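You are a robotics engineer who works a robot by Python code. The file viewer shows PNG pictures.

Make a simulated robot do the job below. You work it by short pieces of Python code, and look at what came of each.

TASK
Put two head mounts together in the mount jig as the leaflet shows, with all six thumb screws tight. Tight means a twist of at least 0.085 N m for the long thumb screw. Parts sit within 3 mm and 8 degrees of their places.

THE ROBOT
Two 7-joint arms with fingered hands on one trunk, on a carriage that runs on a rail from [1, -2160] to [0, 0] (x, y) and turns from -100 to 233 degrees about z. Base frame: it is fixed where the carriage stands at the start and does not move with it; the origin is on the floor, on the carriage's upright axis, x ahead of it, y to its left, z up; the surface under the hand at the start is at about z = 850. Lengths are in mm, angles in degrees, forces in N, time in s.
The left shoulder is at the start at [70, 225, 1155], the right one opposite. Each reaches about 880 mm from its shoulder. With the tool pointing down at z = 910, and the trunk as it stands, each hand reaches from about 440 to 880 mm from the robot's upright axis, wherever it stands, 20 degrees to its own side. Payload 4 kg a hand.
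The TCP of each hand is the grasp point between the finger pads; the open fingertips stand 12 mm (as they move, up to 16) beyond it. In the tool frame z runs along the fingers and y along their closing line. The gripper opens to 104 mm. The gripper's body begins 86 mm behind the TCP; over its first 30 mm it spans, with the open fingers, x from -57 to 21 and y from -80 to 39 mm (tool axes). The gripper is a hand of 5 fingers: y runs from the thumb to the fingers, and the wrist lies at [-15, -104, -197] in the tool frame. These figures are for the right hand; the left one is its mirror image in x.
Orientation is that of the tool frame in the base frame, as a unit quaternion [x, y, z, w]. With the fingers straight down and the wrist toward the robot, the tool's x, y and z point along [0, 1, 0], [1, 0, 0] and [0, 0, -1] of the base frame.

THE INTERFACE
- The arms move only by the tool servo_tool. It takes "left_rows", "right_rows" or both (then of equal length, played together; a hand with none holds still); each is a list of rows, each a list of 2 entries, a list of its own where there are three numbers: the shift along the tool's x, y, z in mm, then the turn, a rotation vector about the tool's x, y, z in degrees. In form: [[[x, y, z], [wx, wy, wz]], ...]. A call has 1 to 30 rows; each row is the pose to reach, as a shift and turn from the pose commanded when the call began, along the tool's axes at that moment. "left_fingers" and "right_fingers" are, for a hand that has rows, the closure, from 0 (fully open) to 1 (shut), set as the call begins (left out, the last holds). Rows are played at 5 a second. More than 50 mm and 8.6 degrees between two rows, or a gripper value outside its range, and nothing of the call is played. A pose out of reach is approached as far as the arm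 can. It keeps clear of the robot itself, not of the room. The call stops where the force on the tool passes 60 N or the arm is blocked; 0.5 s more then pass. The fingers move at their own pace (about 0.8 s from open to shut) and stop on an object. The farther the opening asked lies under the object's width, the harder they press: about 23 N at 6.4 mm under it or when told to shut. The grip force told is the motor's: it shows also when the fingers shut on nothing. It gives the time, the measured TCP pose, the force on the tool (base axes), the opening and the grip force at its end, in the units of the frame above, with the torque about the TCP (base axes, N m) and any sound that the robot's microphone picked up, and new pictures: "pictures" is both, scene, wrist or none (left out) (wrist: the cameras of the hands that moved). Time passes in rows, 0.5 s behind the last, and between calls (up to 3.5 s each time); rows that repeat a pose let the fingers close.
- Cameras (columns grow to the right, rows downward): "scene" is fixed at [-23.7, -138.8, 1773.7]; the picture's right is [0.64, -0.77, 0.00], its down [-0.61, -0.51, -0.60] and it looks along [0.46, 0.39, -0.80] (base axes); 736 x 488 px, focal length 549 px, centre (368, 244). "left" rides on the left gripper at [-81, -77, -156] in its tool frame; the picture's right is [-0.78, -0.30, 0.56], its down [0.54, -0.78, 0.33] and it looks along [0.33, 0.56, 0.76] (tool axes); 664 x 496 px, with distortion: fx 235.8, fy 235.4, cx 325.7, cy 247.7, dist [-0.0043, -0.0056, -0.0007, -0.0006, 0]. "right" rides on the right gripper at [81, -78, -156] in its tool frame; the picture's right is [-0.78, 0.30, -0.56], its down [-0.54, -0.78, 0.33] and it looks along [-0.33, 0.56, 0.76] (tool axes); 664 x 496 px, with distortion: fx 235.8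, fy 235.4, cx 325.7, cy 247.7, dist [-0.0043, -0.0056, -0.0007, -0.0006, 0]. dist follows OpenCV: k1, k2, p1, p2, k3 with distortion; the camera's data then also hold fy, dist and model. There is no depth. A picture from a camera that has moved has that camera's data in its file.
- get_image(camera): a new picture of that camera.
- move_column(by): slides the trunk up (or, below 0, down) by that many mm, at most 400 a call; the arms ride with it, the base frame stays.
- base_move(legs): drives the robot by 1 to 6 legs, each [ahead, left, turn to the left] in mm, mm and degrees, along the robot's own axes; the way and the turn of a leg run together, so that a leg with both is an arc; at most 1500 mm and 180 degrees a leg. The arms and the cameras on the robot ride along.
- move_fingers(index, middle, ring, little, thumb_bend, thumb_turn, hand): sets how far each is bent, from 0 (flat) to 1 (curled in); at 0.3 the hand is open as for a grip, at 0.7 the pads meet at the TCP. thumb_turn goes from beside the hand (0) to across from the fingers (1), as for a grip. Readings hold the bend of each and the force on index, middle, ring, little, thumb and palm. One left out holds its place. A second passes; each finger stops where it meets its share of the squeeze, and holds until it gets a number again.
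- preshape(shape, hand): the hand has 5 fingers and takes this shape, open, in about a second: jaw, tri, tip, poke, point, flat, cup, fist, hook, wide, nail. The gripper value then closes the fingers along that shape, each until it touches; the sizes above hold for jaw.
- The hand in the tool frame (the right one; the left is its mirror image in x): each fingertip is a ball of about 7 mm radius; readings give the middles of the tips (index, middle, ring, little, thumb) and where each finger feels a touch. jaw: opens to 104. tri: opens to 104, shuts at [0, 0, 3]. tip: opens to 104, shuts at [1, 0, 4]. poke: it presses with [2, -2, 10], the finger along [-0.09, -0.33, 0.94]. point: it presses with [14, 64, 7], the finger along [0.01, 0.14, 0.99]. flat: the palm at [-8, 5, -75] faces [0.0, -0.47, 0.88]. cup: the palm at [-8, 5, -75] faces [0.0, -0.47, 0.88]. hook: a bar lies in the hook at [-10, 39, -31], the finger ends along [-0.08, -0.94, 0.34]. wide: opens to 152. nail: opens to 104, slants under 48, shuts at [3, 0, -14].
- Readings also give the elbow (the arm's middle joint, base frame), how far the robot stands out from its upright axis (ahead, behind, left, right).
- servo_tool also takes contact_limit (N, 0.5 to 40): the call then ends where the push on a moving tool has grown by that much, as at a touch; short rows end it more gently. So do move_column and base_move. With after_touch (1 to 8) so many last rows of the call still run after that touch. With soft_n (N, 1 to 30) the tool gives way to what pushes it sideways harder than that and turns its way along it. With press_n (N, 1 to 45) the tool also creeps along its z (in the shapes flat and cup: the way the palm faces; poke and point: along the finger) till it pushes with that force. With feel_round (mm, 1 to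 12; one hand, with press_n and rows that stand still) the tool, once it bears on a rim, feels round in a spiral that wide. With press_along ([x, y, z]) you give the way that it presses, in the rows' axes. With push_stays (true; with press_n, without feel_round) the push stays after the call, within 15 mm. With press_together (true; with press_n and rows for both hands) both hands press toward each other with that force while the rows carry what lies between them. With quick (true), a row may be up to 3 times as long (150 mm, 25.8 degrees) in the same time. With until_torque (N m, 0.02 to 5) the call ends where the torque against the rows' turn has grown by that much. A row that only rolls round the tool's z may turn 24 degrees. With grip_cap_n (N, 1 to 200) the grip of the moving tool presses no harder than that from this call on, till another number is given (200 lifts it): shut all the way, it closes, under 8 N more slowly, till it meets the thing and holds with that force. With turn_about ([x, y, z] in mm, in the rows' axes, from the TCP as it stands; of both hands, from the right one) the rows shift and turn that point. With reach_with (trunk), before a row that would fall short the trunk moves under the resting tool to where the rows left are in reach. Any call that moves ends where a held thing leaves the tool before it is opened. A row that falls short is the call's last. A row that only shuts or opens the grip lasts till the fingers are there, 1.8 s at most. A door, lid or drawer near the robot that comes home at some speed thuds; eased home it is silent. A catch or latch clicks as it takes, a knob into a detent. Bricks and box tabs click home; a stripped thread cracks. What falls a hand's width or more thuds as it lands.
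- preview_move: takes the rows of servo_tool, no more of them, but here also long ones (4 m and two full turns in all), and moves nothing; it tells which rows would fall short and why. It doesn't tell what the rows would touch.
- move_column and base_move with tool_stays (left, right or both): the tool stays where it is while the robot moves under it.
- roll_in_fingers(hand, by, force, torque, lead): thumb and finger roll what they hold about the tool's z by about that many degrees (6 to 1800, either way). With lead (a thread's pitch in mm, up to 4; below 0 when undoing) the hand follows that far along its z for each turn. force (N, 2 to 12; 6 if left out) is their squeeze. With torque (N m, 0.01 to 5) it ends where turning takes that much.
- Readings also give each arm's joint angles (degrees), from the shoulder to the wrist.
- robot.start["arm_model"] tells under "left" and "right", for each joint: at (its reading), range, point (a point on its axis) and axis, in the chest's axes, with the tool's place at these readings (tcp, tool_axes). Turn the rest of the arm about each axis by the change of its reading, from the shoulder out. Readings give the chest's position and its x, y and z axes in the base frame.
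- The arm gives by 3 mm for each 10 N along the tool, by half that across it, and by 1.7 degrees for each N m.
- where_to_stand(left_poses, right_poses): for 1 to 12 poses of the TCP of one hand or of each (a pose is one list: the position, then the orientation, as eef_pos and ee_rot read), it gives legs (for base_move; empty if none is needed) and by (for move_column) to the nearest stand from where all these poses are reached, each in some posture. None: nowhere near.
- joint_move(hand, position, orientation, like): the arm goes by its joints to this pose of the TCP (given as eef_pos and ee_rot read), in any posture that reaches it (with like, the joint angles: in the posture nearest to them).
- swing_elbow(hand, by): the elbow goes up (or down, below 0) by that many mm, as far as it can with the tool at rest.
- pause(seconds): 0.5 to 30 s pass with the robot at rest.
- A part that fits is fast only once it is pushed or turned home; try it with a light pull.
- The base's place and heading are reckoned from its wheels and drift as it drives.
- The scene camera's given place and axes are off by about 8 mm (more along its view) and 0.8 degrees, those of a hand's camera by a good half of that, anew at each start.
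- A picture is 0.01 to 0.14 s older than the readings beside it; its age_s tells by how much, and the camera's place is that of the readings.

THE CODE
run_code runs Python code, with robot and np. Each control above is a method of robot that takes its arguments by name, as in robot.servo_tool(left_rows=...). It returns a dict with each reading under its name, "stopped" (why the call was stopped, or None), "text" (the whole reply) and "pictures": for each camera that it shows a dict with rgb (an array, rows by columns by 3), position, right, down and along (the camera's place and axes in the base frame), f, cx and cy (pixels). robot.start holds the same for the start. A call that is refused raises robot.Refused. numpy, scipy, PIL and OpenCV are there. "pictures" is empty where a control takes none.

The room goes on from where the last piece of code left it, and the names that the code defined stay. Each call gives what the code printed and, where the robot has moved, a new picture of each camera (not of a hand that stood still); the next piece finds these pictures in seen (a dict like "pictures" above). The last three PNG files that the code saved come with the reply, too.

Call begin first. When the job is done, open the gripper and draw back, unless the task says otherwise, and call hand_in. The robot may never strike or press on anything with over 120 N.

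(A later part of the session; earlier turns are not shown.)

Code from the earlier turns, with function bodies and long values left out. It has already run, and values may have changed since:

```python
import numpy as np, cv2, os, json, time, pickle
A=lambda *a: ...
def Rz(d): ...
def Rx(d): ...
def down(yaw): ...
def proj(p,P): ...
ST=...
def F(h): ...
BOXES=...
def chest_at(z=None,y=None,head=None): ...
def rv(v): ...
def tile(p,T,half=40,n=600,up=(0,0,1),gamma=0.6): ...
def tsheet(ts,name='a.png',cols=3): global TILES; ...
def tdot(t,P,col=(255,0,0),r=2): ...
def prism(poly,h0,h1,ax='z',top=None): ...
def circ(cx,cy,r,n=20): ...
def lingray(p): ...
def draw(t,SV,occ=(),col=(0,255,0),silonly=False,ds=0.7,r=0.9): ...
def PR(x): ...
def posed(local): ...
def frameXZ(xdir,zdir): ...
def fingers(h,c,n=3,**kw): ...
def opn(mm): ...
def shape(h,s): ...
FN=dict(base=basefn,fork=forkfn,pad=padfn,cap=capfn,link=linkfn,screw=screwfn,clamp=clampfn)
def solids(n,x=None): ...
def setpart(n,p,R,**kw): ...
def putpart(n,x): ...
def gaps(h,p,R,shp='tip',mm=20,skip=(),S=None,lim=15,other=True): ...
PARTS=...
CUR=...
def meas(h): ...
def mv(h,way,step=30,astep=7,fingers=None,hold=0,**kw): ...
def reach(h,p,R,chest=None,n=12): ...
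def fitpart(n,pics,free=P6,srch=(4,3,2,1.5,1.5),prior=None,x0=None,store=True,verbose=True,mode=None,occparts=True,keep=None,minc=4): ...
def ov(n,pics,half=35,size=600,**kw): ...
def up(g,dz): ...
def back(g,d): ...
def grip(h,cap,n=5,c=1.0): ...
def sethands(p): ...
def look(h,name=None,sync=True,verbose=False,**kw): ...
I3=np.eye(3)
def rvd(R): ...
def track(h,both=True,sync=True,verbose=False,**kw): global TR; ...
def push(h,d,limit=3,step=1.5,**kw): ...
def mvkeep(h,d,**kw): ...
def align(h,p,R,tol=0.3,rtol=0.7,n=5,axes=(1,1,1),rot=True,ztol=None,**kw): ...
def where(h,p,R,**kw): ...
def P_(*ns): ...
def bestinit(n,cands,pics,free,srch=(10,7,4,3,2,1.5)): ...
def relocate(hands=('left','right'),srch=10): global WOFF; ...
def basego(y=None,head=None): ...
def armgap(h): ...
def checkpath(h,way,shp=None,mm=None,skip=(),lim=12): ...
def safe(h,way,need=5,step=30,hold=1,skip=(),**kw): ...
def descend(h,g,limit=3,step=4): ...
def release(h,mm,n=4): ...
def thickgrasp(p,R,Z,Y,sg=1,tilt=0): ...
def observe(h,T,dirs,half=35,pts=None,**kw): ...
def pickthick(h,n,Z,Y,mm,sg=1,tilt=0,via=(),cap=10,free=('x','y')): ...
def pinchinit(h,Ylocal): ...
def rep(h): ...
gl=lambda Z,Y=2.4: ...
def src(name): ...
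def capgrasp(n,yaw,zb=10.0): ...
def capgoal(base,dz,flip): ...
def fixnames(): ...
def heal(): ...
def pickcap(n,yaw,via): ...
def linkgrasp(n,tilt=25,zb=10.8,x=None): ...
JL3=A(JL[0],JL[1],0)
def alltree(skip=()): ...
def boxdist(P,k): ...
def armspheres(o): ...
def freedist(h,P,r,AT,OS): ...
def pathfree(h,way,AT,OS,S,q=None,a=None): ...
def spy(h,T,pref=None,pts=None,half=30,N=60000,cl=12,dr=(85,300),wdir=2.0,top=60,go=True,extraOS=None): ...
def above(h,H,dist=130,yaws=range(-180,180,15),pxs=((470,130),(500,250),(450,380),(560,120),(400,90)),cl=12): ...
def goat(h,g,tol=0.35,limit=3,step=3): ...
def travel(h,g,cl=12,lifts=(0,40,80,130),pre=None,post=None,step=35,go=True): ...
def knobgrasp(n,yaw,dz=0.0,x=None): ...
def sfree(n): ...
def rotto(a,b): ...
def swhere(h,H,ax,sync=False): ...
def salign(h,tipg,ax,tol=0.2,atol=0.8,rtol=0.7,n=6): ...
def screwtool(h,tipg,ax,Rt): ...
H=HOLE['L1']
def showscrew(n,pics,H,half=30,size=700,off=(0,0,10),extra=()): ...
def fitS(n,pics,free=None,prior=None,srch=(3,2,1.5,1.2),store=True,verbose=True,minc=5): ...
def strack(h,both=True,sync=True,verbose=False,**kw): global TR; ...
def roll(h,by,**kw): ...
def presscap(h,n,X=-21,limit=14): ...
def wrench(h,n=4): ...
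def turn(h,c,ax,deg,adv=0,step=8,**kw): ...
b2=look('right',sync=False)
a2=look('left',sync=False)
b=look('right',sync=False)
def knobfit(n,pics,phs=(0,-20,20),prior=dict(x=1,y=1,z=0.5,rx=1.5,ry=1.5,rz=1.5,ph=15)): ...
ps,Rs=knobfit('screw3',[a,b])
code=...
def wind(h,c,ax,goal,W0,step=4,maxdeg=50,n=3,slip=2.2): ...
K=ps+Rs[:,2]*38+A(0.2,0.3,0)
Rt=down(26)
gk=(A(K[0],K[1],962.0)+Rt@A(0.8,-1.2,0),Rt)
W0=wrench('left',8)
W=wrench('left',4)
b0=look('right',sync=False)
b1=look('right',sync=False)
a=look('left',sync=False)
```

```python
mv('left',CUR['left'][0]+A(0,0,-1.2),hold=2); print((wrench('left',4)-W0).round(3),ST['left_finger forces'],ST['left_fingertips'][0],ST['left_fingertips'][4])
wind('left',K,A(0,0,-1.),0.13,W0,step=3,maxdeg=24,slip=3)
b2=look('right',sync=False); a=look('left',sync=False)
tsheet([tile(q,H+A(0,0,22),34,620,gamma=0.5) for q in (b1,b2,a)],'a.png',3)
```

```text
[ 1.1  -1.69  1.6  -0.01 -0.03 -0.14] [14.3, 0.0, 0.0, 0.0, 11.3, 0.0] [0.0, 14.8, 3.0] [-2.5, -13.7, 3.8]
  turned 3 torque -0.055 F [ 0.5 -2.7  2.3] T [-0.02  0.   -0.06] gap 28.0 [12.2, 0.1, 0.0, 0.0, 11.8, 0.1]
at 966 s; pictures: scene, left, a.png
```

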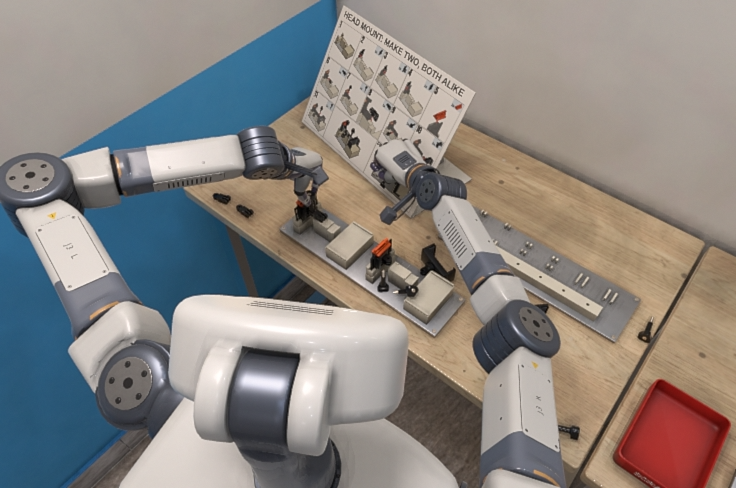

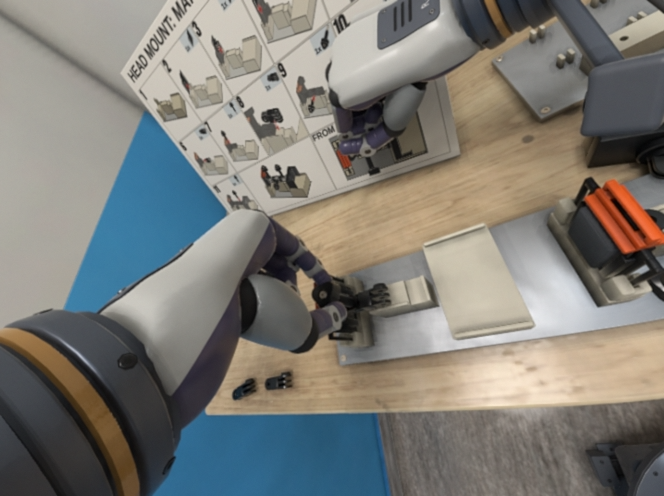

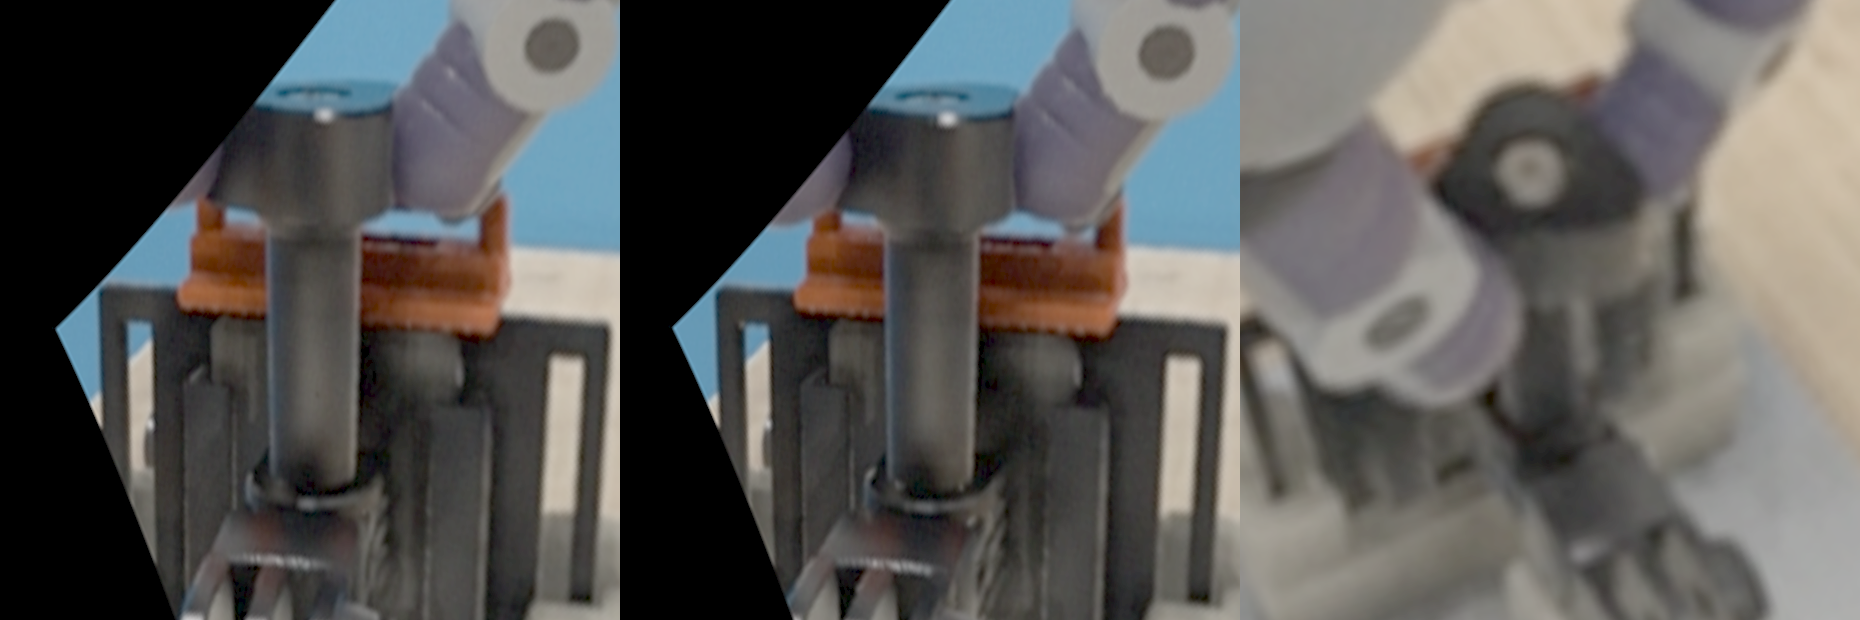

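```python
print(ST['left_touch'],ST['left_fingertips'],(wrench('left',3)-W0).round(3))
fingers('left',opn(19),3); r=fingers('left',opn(30),3)
mv('left',up(CUR['left'],30),step=10,hold=1)
a=look('left'); b=look('right',sync=False)
ps,Rs=knobfit('screw3',[a,b]); lobe=np.degrees(np.arctan2(Rs[1,0],Rs[0,0])); print(lobe)
c=above('left',ps+A(0,0,43),dist=110)
K=ps+Rs[:,2]*38
for head in (12,0,-10):
    print(head,'left',reach('left',K,down(-168),chest_at(1155,0,head),8),reach('left',K,down(-185),chest_at(1155,0,head),8))
print('right',reach('right',K,down(192),chest_at(1155,0,35),8))
tsheet([draw(tile(q,K,30,620,gamma=0.5),solids('screw3'),col=(255,0,0),ds=1.5) for q in (a,b,c)],'a.png',3)
```

```text
[[-0.9, 10.7, 3.3], None, None, None, [-0.5, -9.2, 3.0]] [[-0.8, 15.0, 3.6], [7.7, -2.6, -57.7], [25.9, -4.4, -66.5], [36.6, -6.9, -71.1], [-2.3, -12.9, 2.7]] [ 0.43 -2.15  2.8  -0.04  0.02 -0.04]
screw3 shoulder [484.65 436.82 918.36] d [ 0.85 -0.41 -0.34] axis [ 0.02 -0.01  1.  ] turned 0.6 n 36 med 0.10
70.96147734127659
 above: ang 11 cam-H [  0.98  -2.58 115.22] clear 11
12 left (6, array([ 107.,   29., -132.,   54.,  133., -109., -165.]), array([ 281.,  443., 1233.])) (5, array([ 108.,   29., -129.,   59.,  -58.,  110.,    4.]), array([ 280.,  443., 1235.]))
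0 left (13, array([ 104.,   -8.,  114.,   70., -137., -102.,  136.]), array([ 402.,  196., 1229.])) (7, array([  92.,  -16.,   94.,   74., -127., -104.,  113.]), array([ 403.,  151., 1167.]))
-10 left (17, array([ 105.,    0.,  110.,   79., -137.,  -98.,  130.]), array([ 438.,  173., 1234.])) (13, array([-43., 122.,  18.,  83., -56., 102.,   8.]), array([ 297.,  466., 1277.]))
right None
at 973 s; pictures: scene, left, a.png
```

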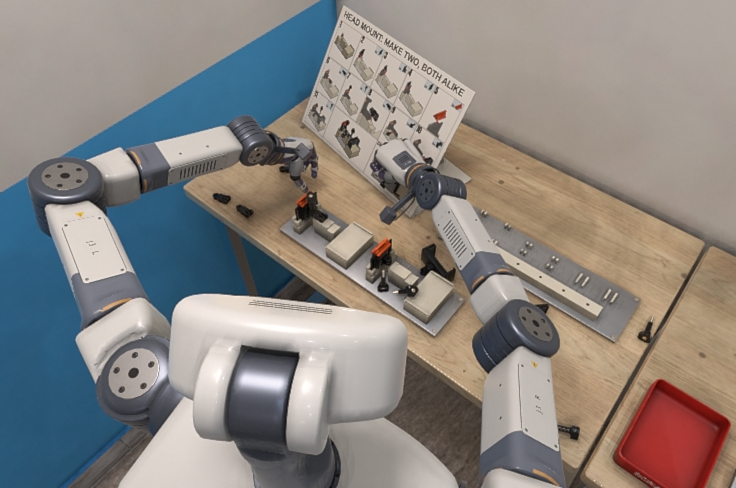

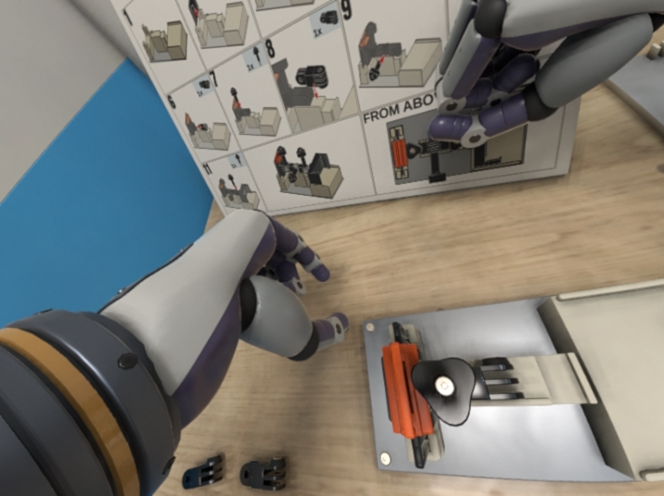

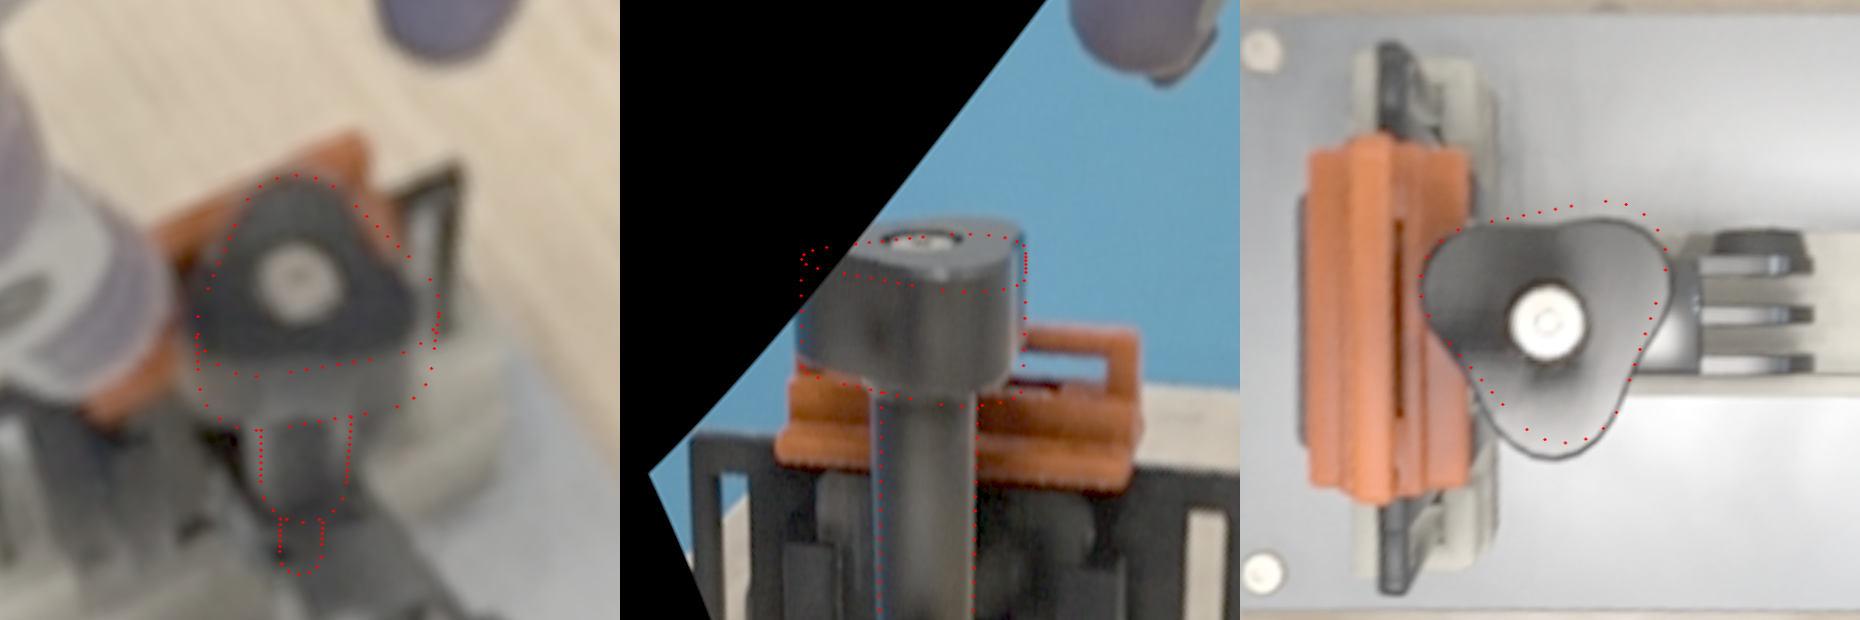

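```python
from scipy.ndimage import map_coordinates,gaussian_filter1d
from scipy.optimize import least_squares
def knobtop(p,C,z=A(0,0,1.),xdir=A(1,0,0.),show=True):
    # outline of the knob seen along its axis: centre and lobe angle
    Rk=frameXZ(xdir,z); C=A(C).copy(); th=np.radians(np.arange(0,360,3)); rr=np.arange(6,16,0.1); G=np.sqrt(lingray(p).mean(2)*150+100)
    for it in range(3):
        P=C+rr[None,:,None]*(np.cos(th)[:,None,None]*Rk[:,0]+np.sin(th)[:,None,None]*Rk[:,1]); uv=proj(p,P); pr=map_coordinates(G,[uv[...,1],uv[...,0]],order=3)
        g=abs(gaussian_filter1d(pr,2,axis=1,order=1)); best=None
        for ph in range(0,120,2):
            for dx in ((-1,0,1) if it==0 else (0,)):
                for dy in ((-1,0,1) if it==0 else (0,)):
                    m=10.75+1.75*np.cos(3*(th-np.radians(ph)))+dx*np.cos(th)+dy*np.sin(th); s=g[np.arange(len(th)),np.clip(((m-6)/0.1).astype(int),0,len(rr)-1)]; s=np.sqrt(s).sum()
                    if best is None or s>best[0]: best=(s,ph,m)
        k=(g*np.exp(-0.5*((rr[None]-best[2][:,None])/0.6)**2)).argmax(1); r=rr[k]; w=np.minimum(g[np.arange(len(th)),k]/0.8,1)
        f=lambda v: w*(v[0]+v[1]*np.cos(3*(th-v[3]))+v[2]*np.cos(6*(th-v[3]))+v[4]*np.cos(th)+v[5]*np.sin(th)-r)
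        s=least_squares(f,[10.75,1.75,0,np.radians(best[1]),0,0],loss='soft_l1',f_scale=0.15); v=s.x; C+=v[4]*Rk[:,0]+v[5]*Rk[:,1]
    print(' knob centre',C,'lobe %.1f'%(np.degrees(v[3])%120),'a',v[:3],'rms %.2f'%np.median(abs(s.fun)))
    return C,Rk@Rz(np.degrees(v[3])%120),v
C,Rk,v=knobtop(c,A(484.3,437.5,962.5))
print(C-JL3)
t=tile(c,C,20,700,gamma=0.6); th=np.radians(np.arange(0,360,4)); rr_=v[0]+v[1]*np.cos(3*th)+v[2]*np.cos(6*th)
tdot(t,C+np.c_[rr_*np.cos(th),rr_*np.sin(th),0*th]@Rk.T,(255,0,0),1)
tsheet([t],'a.png',1)
```

```text
knob centre [484.18 436.51 962.5 ] lobe 66.7 a [10.73  1.77  0.08] rms 0.10
[ -0.49 -18.74 962.5 ]
at 973 s; pictures: a.png
```

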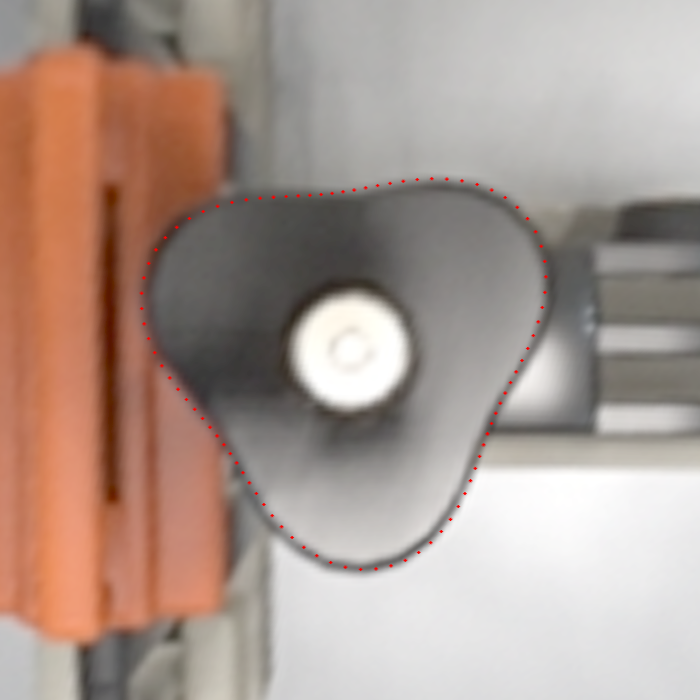

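```python
def knobpoly3(ph):
    out=[]
    for k in range(3):
        a=np.radians(np.linspace(-60,60,11)); r=10.73+1.77*np.cos(3*a); P=np.c_[r*np.cos(a),r*np.sin(a)]
        from scipy.spatial import ConvexHull
        P=np.r_[P,[[0,0]]]; P=P[ConvexHull(P).vertices]; out.append(P@Rz(ph+120*k)[:2,:2].T)
    return out
def screwlocal3(g): return [prism(P,g['l1'],g['l2']) for P in knobpoly3(g['ph'])]+[prism(circ(0,0,g['r1'],16),0,g['l1']),prism(circ(0,0,g['r0'],12),-g['l0'],0)]
FN['screw']=posed(screwlocal3)
setpart('screw3',C-A(0,0,43.2),Rk)
K=C-A(0,0,5)
def trigrasp(Ktop,Rk,k,ax,tilt=0,depth=5,lead=0):
    # Ktop: centre of the knob's top; V on lobe k; ax points from the knob to the tip
    y=rv(np.radians(-lead)*ax)@Rk@Rz(120*k)[:,0]; Rt=np.array([np.cross(y,ax),y,ax]).T@Rx(tilt)
    return (Ktop+ax*depth-Rt@A(0,-0.8,3.6),Rt)
gk=trigrasp(C,Rk,2,A(0,0,-1.),tilt=8,depth=4.8,lead=3); print(gk)
for T_ in ([8.7,22,4.1],[0,-23,3],[0,-15,3],[0,-21,12.9]): print(gk[0]+gk[1]@A(T_)-JL3)
print(gaps('left',*gk,shp='tri',mm=28))
travel('left',up(gk,30),lifts=(0,30))
shape('left','tri'); fingers('left',opn(28)); print(ST['left_fingertips'],ST['left_opening'])
mv('left',up(gk,12),step=8,hold=1); look('left'); a=goat('left',gk,tol=0.5,limit=2.5); b=look('right',sync=False)
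print(ST['left_finger forces'])
tsheet([tile(q,K+A(0,0,-8),34,800,gamma=0.5) for q in (a,b)],'a.png',2)
```

```text
(array([485.01, 435.52, 961.15]), array([[ 0.77,  0.63, -0.09],
       [ 0.64, -0.76,  0.11],
       [ 0.  , -0.14, -0.99]]))
[ 20.57 -30.52 954.03]
[-14.47  -1.88 961.38]
[ -9.41  -7.98 960.27]
[-14.08  -2.35 951.3 ]
{'baseA': (11.2, [0, -22, 3]), 'cap1': (2.9, [0, -22, 3]), 'screw3': (3.9, [0, -22, 3])}
 travel left lift 30 clear 18 qm 34
[[-7.8, 20.6, 4.0], [8.6, 21.3, 4.0], [25.0, -6.8, -55.0], [36.3, -9.4, -62.2], [-0.6, -21.9, 2.5]] 27.0
  at goal err (tool axes) [0.29 0.33 0.42] rot [-0.27  0.01 -0.08] F [-0.6 -0.4 -1.1]
[0.0, 0.0, 0.1, 0.0, 0.0, 0.0]
at 983 s; pictures: scene, left, a.png
```

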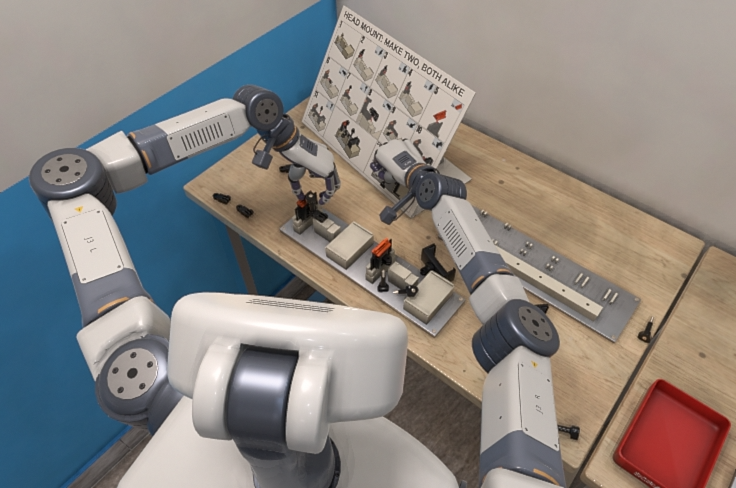

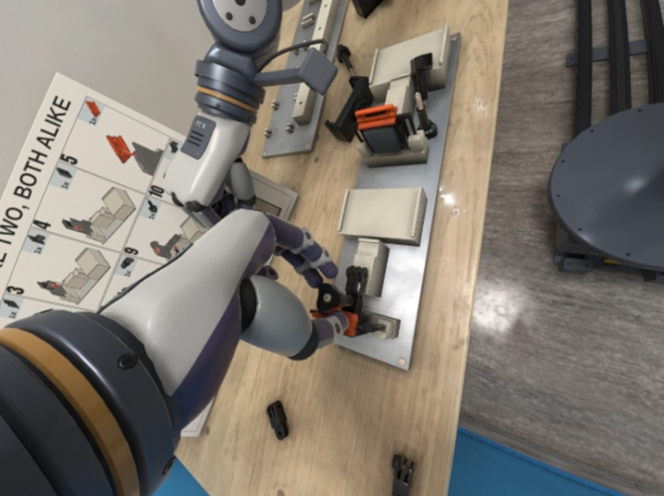

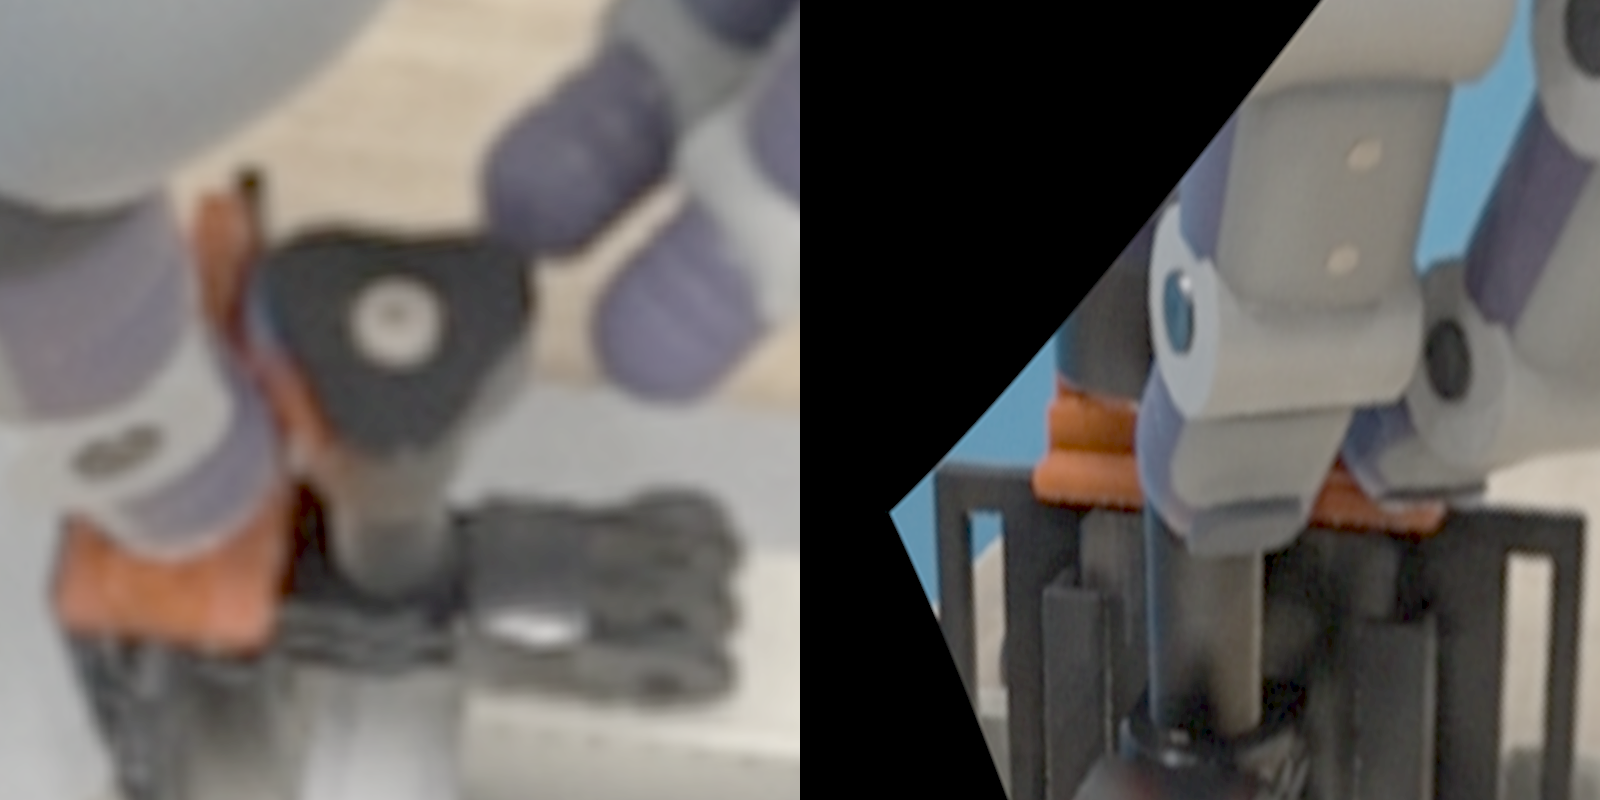

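```python
W0=wrench('left',6); print(W0)
grip('left',14,n=8); W=wrench('left',3); print((W-W0).round(3),ST['left_fingertips'],ST['left_touch'])
b0=look('right',sync=False); a0=look('left',sync=False)
wind('left',K,A(0,0,-1.),0.13,W0,step=3,maxdeg=21,n=2,slip=3)
print(ST['left_fingertips'],ST['left_touch'])
b1=look('right',sync=False); a1=look('left',sync=False)
tsheet([tile(q,K+A(0,0,-8),34,470,gamma=0.5) for q in (a0,a1,b0,b1)],'a.png',4)
fingers('left',opn(21),2); fingers('left',opn(28),3); print(F('left'),ST['left_finger forces'])
```

```text
[ 0.02  0.04 -0.11  0.    0.01  0.  ]
grip left open 12.6 force 9.7 [6.0, 3.2, 0.0, 0.0, 8.4, 0.1] tips [-7.4, 12.1, 3.8] [0.3, -16.6, 3.4] F [ 0.9 -0.8 -0.8]
[ 0.12 -0.41  0.34 -0.03 -0.04  0.02] [[-7.4, 12.1, 3.8], [9.1, 9.7, 3.6], [24.9, -5.3, -65.3], [37.9, -6.4, -71.0], [0.3, -16.6, 3.4]] [[-6.9, 7.3, 4.8], [5.3, 5.6, 4.1], None, None, [0.0, -12.4, 1.6]]
  turned 3 torque 0.027 F [-0.1 -0.6 -0.1] T [-0.06 -0.01  0.03] gap 28.5 [10.6, 5.6, 0.0, 0.0, 12.7, 0.1]
  turned 6 torque 0.067 F [ 0.1 -0.8 -0.1] T [-0.01 -0.04  0.07] gap 29.4 [11.5, 7.9, 0.1, 0.0, 12.7, 0.0]
  turned 9 torque 0.098 F [ 0.3 -0.2  0.3] T [-0.02 -0.03  0.1 ] gap 29.0 [9.5, 8.5, 0.1, 0.0, 12.3, 0.0]
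  turned 12 torque 0.144 F [0.5 0.3 0.5] T [-0.01 -0.05  0.14] gap 29.0 [8.4, 10.5, 0.1, 0.0, 12.3, 0.0]
  confirm 0.174
[[-7.8, 11.2, 3.0], [9.0, 8.7, 3.0], [26.3, -4.3, -65.5], [37.9, -6.4, -71.0], [0.7, -17.0, 3.5]] [[-4.7, 8.8, 4.6], [5.6, 7.2, 4.9], None, None, [1.1, -12.2, 1.4]]
[0.8 0.1 0.1] [0.0, 0.0, 0.0, 0.1, 0.1, 0.0]
at 1002 s; pictures: scene, left, a.png
```

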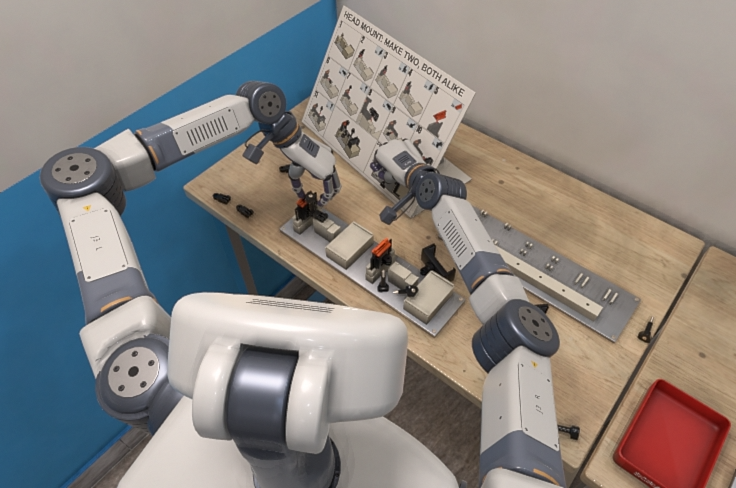

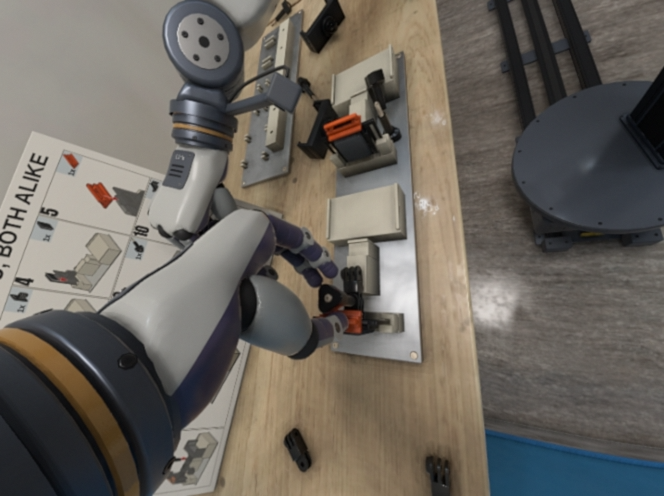

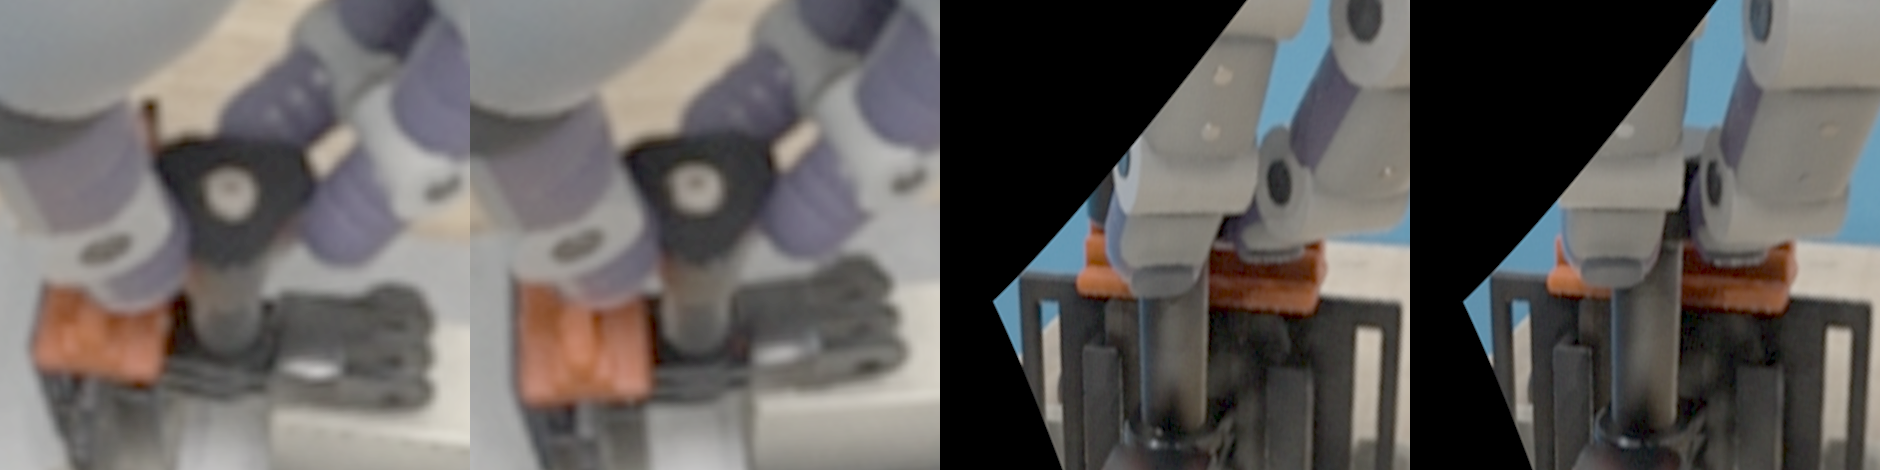

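```python
mv('left',up(CUR['left'],35),step=10,hold=1)
a=look('left'); b=look('right',sync=False)
c=above('left',C+A(0,-15,0),dist=110)
C,Rk,v=knobtop(c,C); setpart('screw3',C-A(0,0,43.2),Rk)
setpart('link1',PR(PARTS['link1'])[0],I3)
fitpart('link1',[a,b,c],free=['x','y','z','rz','rx','ry'],prior=dict(x=1,y=1,z=0.5,rz=2,rx=1,ry=1)); print(PR(PARTS['link1'])[0]-JL3,rvd(PR(PARTS['link1'])[1]))
TIGHT={'L1':0.16}
BOXES['asmL']=([445,420,850],[525,475,965])
tsheet([draw(t,solids('screw3'),col=(0,255,0),ds=1.5) for t in ov('link1',[a,b,c],36,620,T=JL3+A(0,-28,920))],'a.png',3)
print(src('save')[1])
```

```text
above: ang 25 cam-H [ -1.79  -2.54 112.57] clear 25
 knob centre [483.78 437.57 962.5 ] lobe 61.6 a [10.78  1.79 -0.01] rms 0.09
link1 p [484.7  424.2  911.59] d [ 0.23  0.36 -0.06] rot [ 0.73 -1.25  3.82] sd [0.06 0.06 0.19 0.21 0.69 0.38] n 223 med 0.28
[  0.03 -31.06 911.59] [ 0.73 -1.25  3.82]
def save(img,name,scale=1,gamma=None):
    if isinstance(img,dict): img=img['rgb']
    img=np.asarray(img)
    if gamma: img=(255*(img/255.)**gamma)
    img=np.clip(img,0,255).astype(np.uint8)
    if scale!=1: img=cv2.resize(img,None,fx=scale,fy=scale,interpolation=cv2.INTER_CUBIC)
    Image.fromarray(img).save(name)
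at 1005 s; pictures: scene, left, a.png
```

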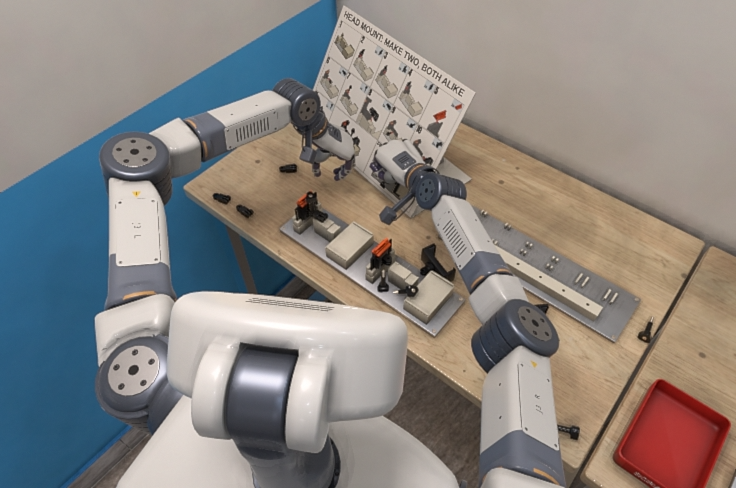

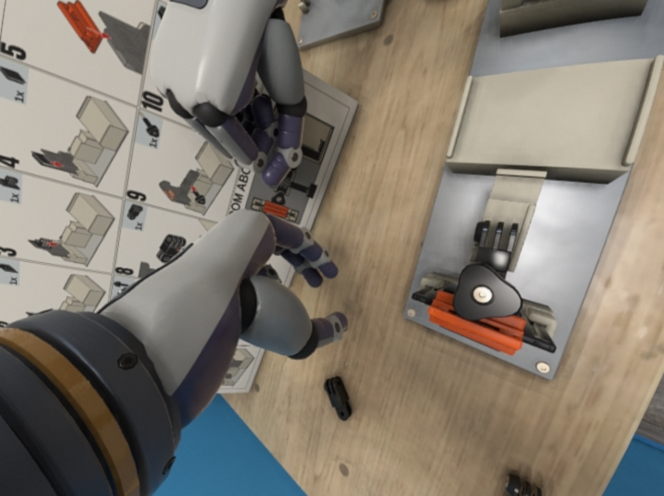

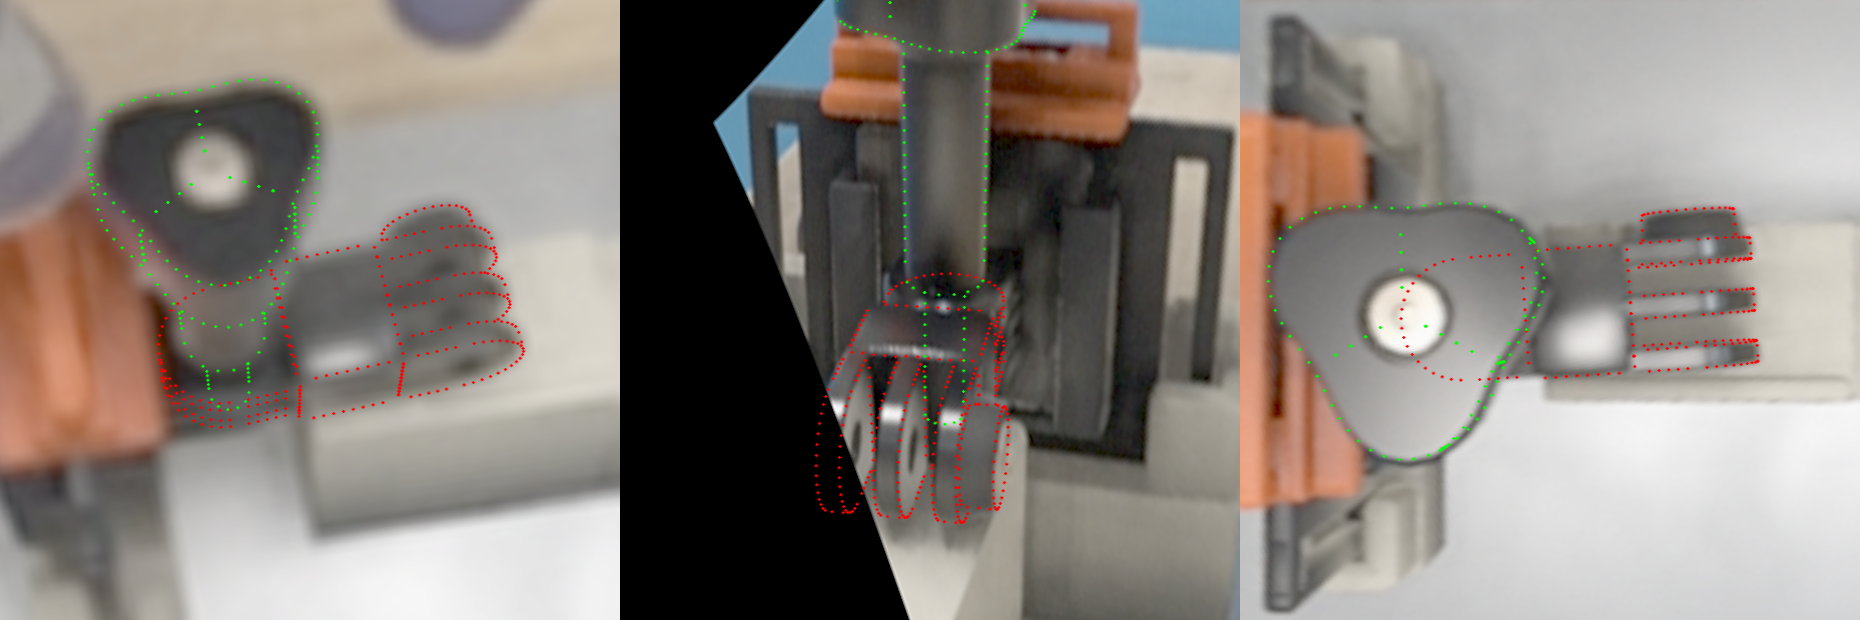

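```python
pl,Rl=PR(PARTS['link1']); boss=pl+Rl@A(11.1,-14,0)
Rt=Rx(25)@down(0); gb=(boss+A(2.5,0,0.5)-Rt@A(-0.5,20,3.8),Rt); print(gaps('left',*gb,mm=40))
travel('left',back(gb,60),lifts=(0,30,60))
shape('left','tip'); fingers('left',opn(40))
safe('left',back(gb,12),need=2,step=15); look('left'); goat('left',gb,tol=0.5)
for i in range(9):
    mv('left',CUR['left'][0]+A(-0.8,0,0),hold=1); f=ST['left_finger forces'][0]
    a=look('left',sync=False); x=fitpart('link1',[a,look('right',sync=False)],free=['x','y','rz'],prior=dict(x=1,y=0.5,rz=2),verbose=False); pl,Rl=PR(PARTS['link1'])
    print(i,f,pl-JL3,rvd(Rl),'end x %.2f'%(pl+Rl@A(0,-14,0)-JL3)[0])
    if f>1.2 or (pl+Rl@A(0,-14,0)-JL3)[0]<-0.5: break
mv('left',CUR['left'][0]+A(3,0,0),hold=1); mv('left',back(CUR['left'],30),step=10,hold=1)
a=look('left'); b=look('right',sync=False); fitpart('link1',[a,b],free=['x','y','rz'],prior=dict(x=1,y=0.5,rz=2)); pl,Rl=PR(PARTS['link1']); print(pl-JL3,rvd(Rl))
tsheet(ov('link1',[a,b],30,620),'a.png',2)
```

```text
{'static': (5.9, [0, 27, 4]), 'link1': (2.5, [0, 27, 4]), 'screw3': (2.1, [25, 10, -38])}
 travel left lift 30 clear 26 qm 24
 path {'link1': (4.2, [0, 26, 4], [479, 404, 926]), 'screw3': (9.8, [25, 10, -38], [479, 404, 926])} ik 0.000 qmargin 24 forearm 149 [ 108.   57. -121.  119.   45.  -67.   55.]
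  at goal err (tool axes) [ 0.35  0.09 -0.06] rot [-0.04 -0.17 -0.13] F [-0.4  0.3  0.1]
0 0.1 [ -0.14 -30.84 911.59] [ 0.72 -1.26  2.44] end x 0.46
1 0.1 [  0.05 -30.71 911.59] [ 0.71 -1.27  1.29] end x 0.37
2 0.1 [ -0.21 -30.22 911.59] [ 0.71 -1.26  1.93] end x 0.26
3 0.1 [  0.05 -29.97 911.59] [ 0.69 -1.28  0.16] end x 0.09
4 0.3 [  0.01 -29.6  911.59] [ 0.68 -1.28 -0.66] end x -0.15
5 0.8 [ -0.03 -29.61 911.59] [ 0.69 -1.28 -0.46] end x -0.14
6 0.7 [ -0.15 -29.54 911.59] [ 0.69 -1.28 -0.11] end x -0.18
7 1.7 [ -0.08 -29.53 911.59] [ 0.68 -1.28 -0.58] end x -0.21
link1 p [484.17 424.23 911.59] d [-0.42 -1.49  0.  ] rot [ 0.    0.   -0.82] sd [0.17 0.16 0.61] n 59 med 0.32
[ -0.5  -31.02 911.59] [ 0.68 -1.28 -1.4 ]
at 1023 s; pictures: scene, left, a.png
```

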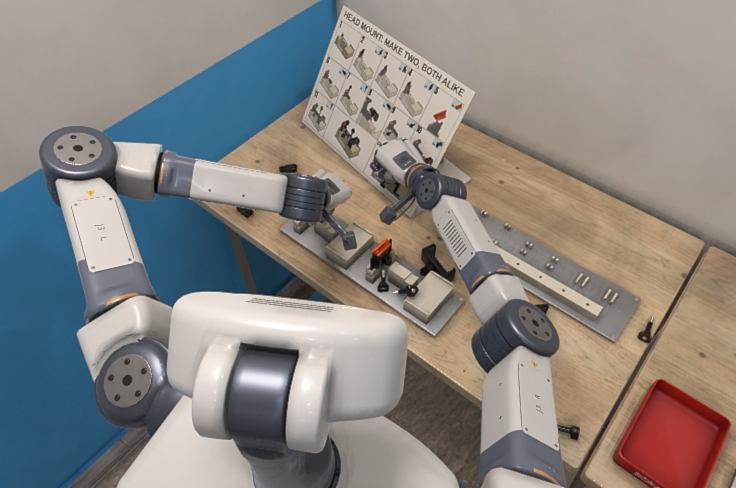

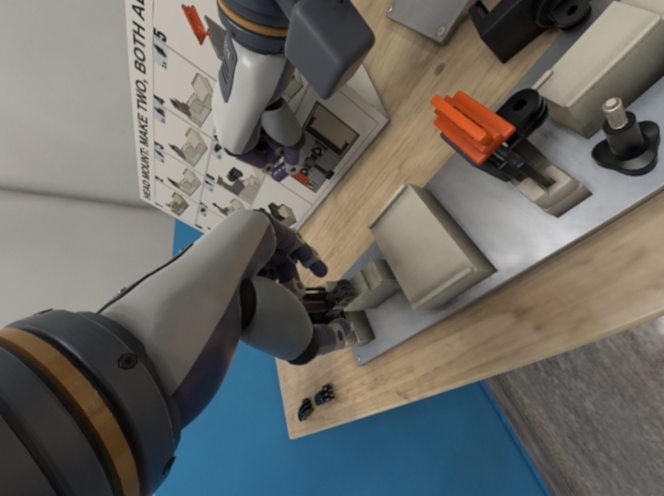

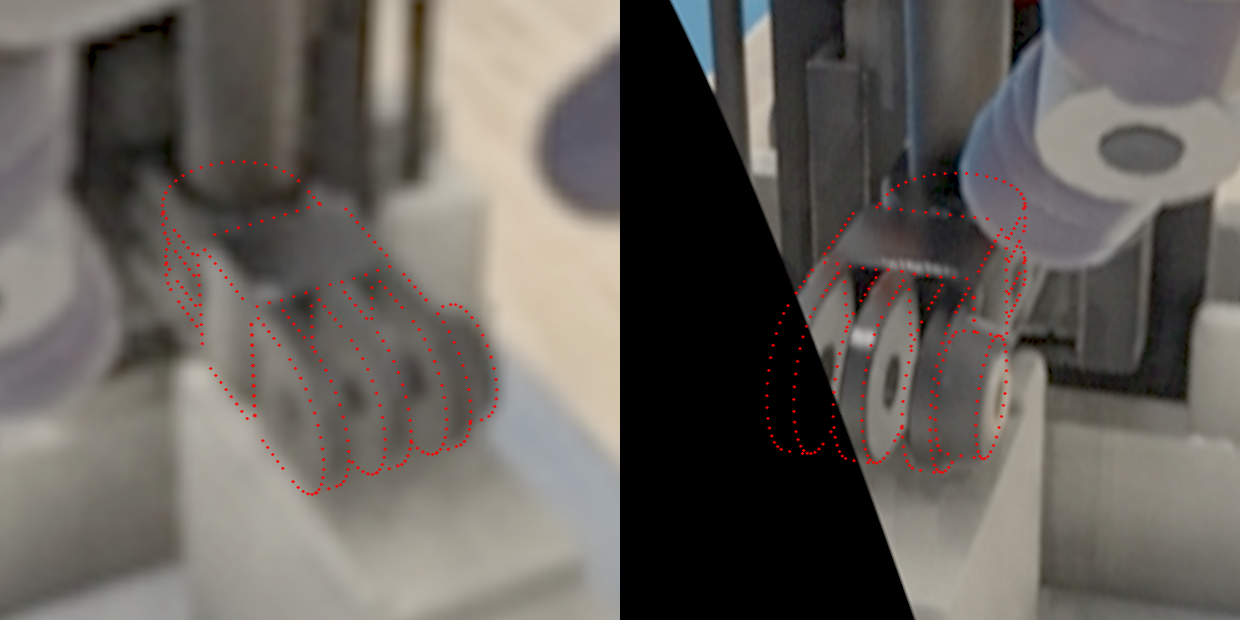

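```python
def endgrasp(n,beta=46,zb=10.6,xo=-0.8):
    p,R=PR(PARTS[n]); hx=np.degrees(np.arctan2(R[1,0],R[0,0])); s,c=np.sin(np.radians(beta)),np.cos(np.radians(beta))
    Rt=Rz(hx)@np.array([[c,0,s],[0,-1,0],[s,0,-c]]).T; cen=A(p[0],p[1],850+zb)+Rz(hx)@A(xo,0,0)
    return (cen-Rt@A(-0.5,0,3.5),Rt)
g=endgrasp('link4'); print(g,np.linalg.det(g[1]),gaps('left',*g,mm=52,lim=30),reach('left',*g))
mv('left',up(CUR['left'],40),step=20)
travel('right',(A(520,60,1090),down(65)),lifts=(30,60,100))
travel('left',up(g,70),lifts=(30,60,100))
fingers('left',opn(52)); a=look('left')
mv('left',up(g,28),step=20,hold=1); b=look('left')
fitpart('link4',[a,b],free=['x','y','rz'],srch=(5,3,2,1.5))
print(ST['left_joint angles'],ST['left_fingertips'])
tsheet(ov('link4',[a,b],35,700),'a.png',2)
```

```text
(array([576.64, 609.97, 863.39]), array([[ 0.5 ,  0.7 ,  0.52],
       [ 0.48, -0.72,  0.5 ],
       [ 0.72,  0.  , -0.69]])) 0.9999999999999998 {'room': (3.1, [0, -34, 3]), 'link4': (4.8, [0, -34, 3])} (69, array([ 61.,  65., -73.,  75.,  93., -21., -74.]), array([ 101.,  557., 1085.]))
 travel right lift 30 clear 41 qm 14
 travel left lift 30 clear 33 qm 21
link4 p [578.88 611.94 857.6 ] d [ 0.11 -0.11  0.  ] rot [0.   0.   1.84] sd [0.09 0.06 0.39] n 240 med 0.18
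[92.0, 65.2, -114.1, 76.6, 111.6, -12.9, -76.9] [[0.0, 33.8, 4.5], [8.7, -3.4, -47.2], [25.3, -7.1, -55.3], [35.7, -8.1, -61.5], [0.2, -32.9, 2.7]]
at 1033 s; pictures: scene, right, left, a.png
```

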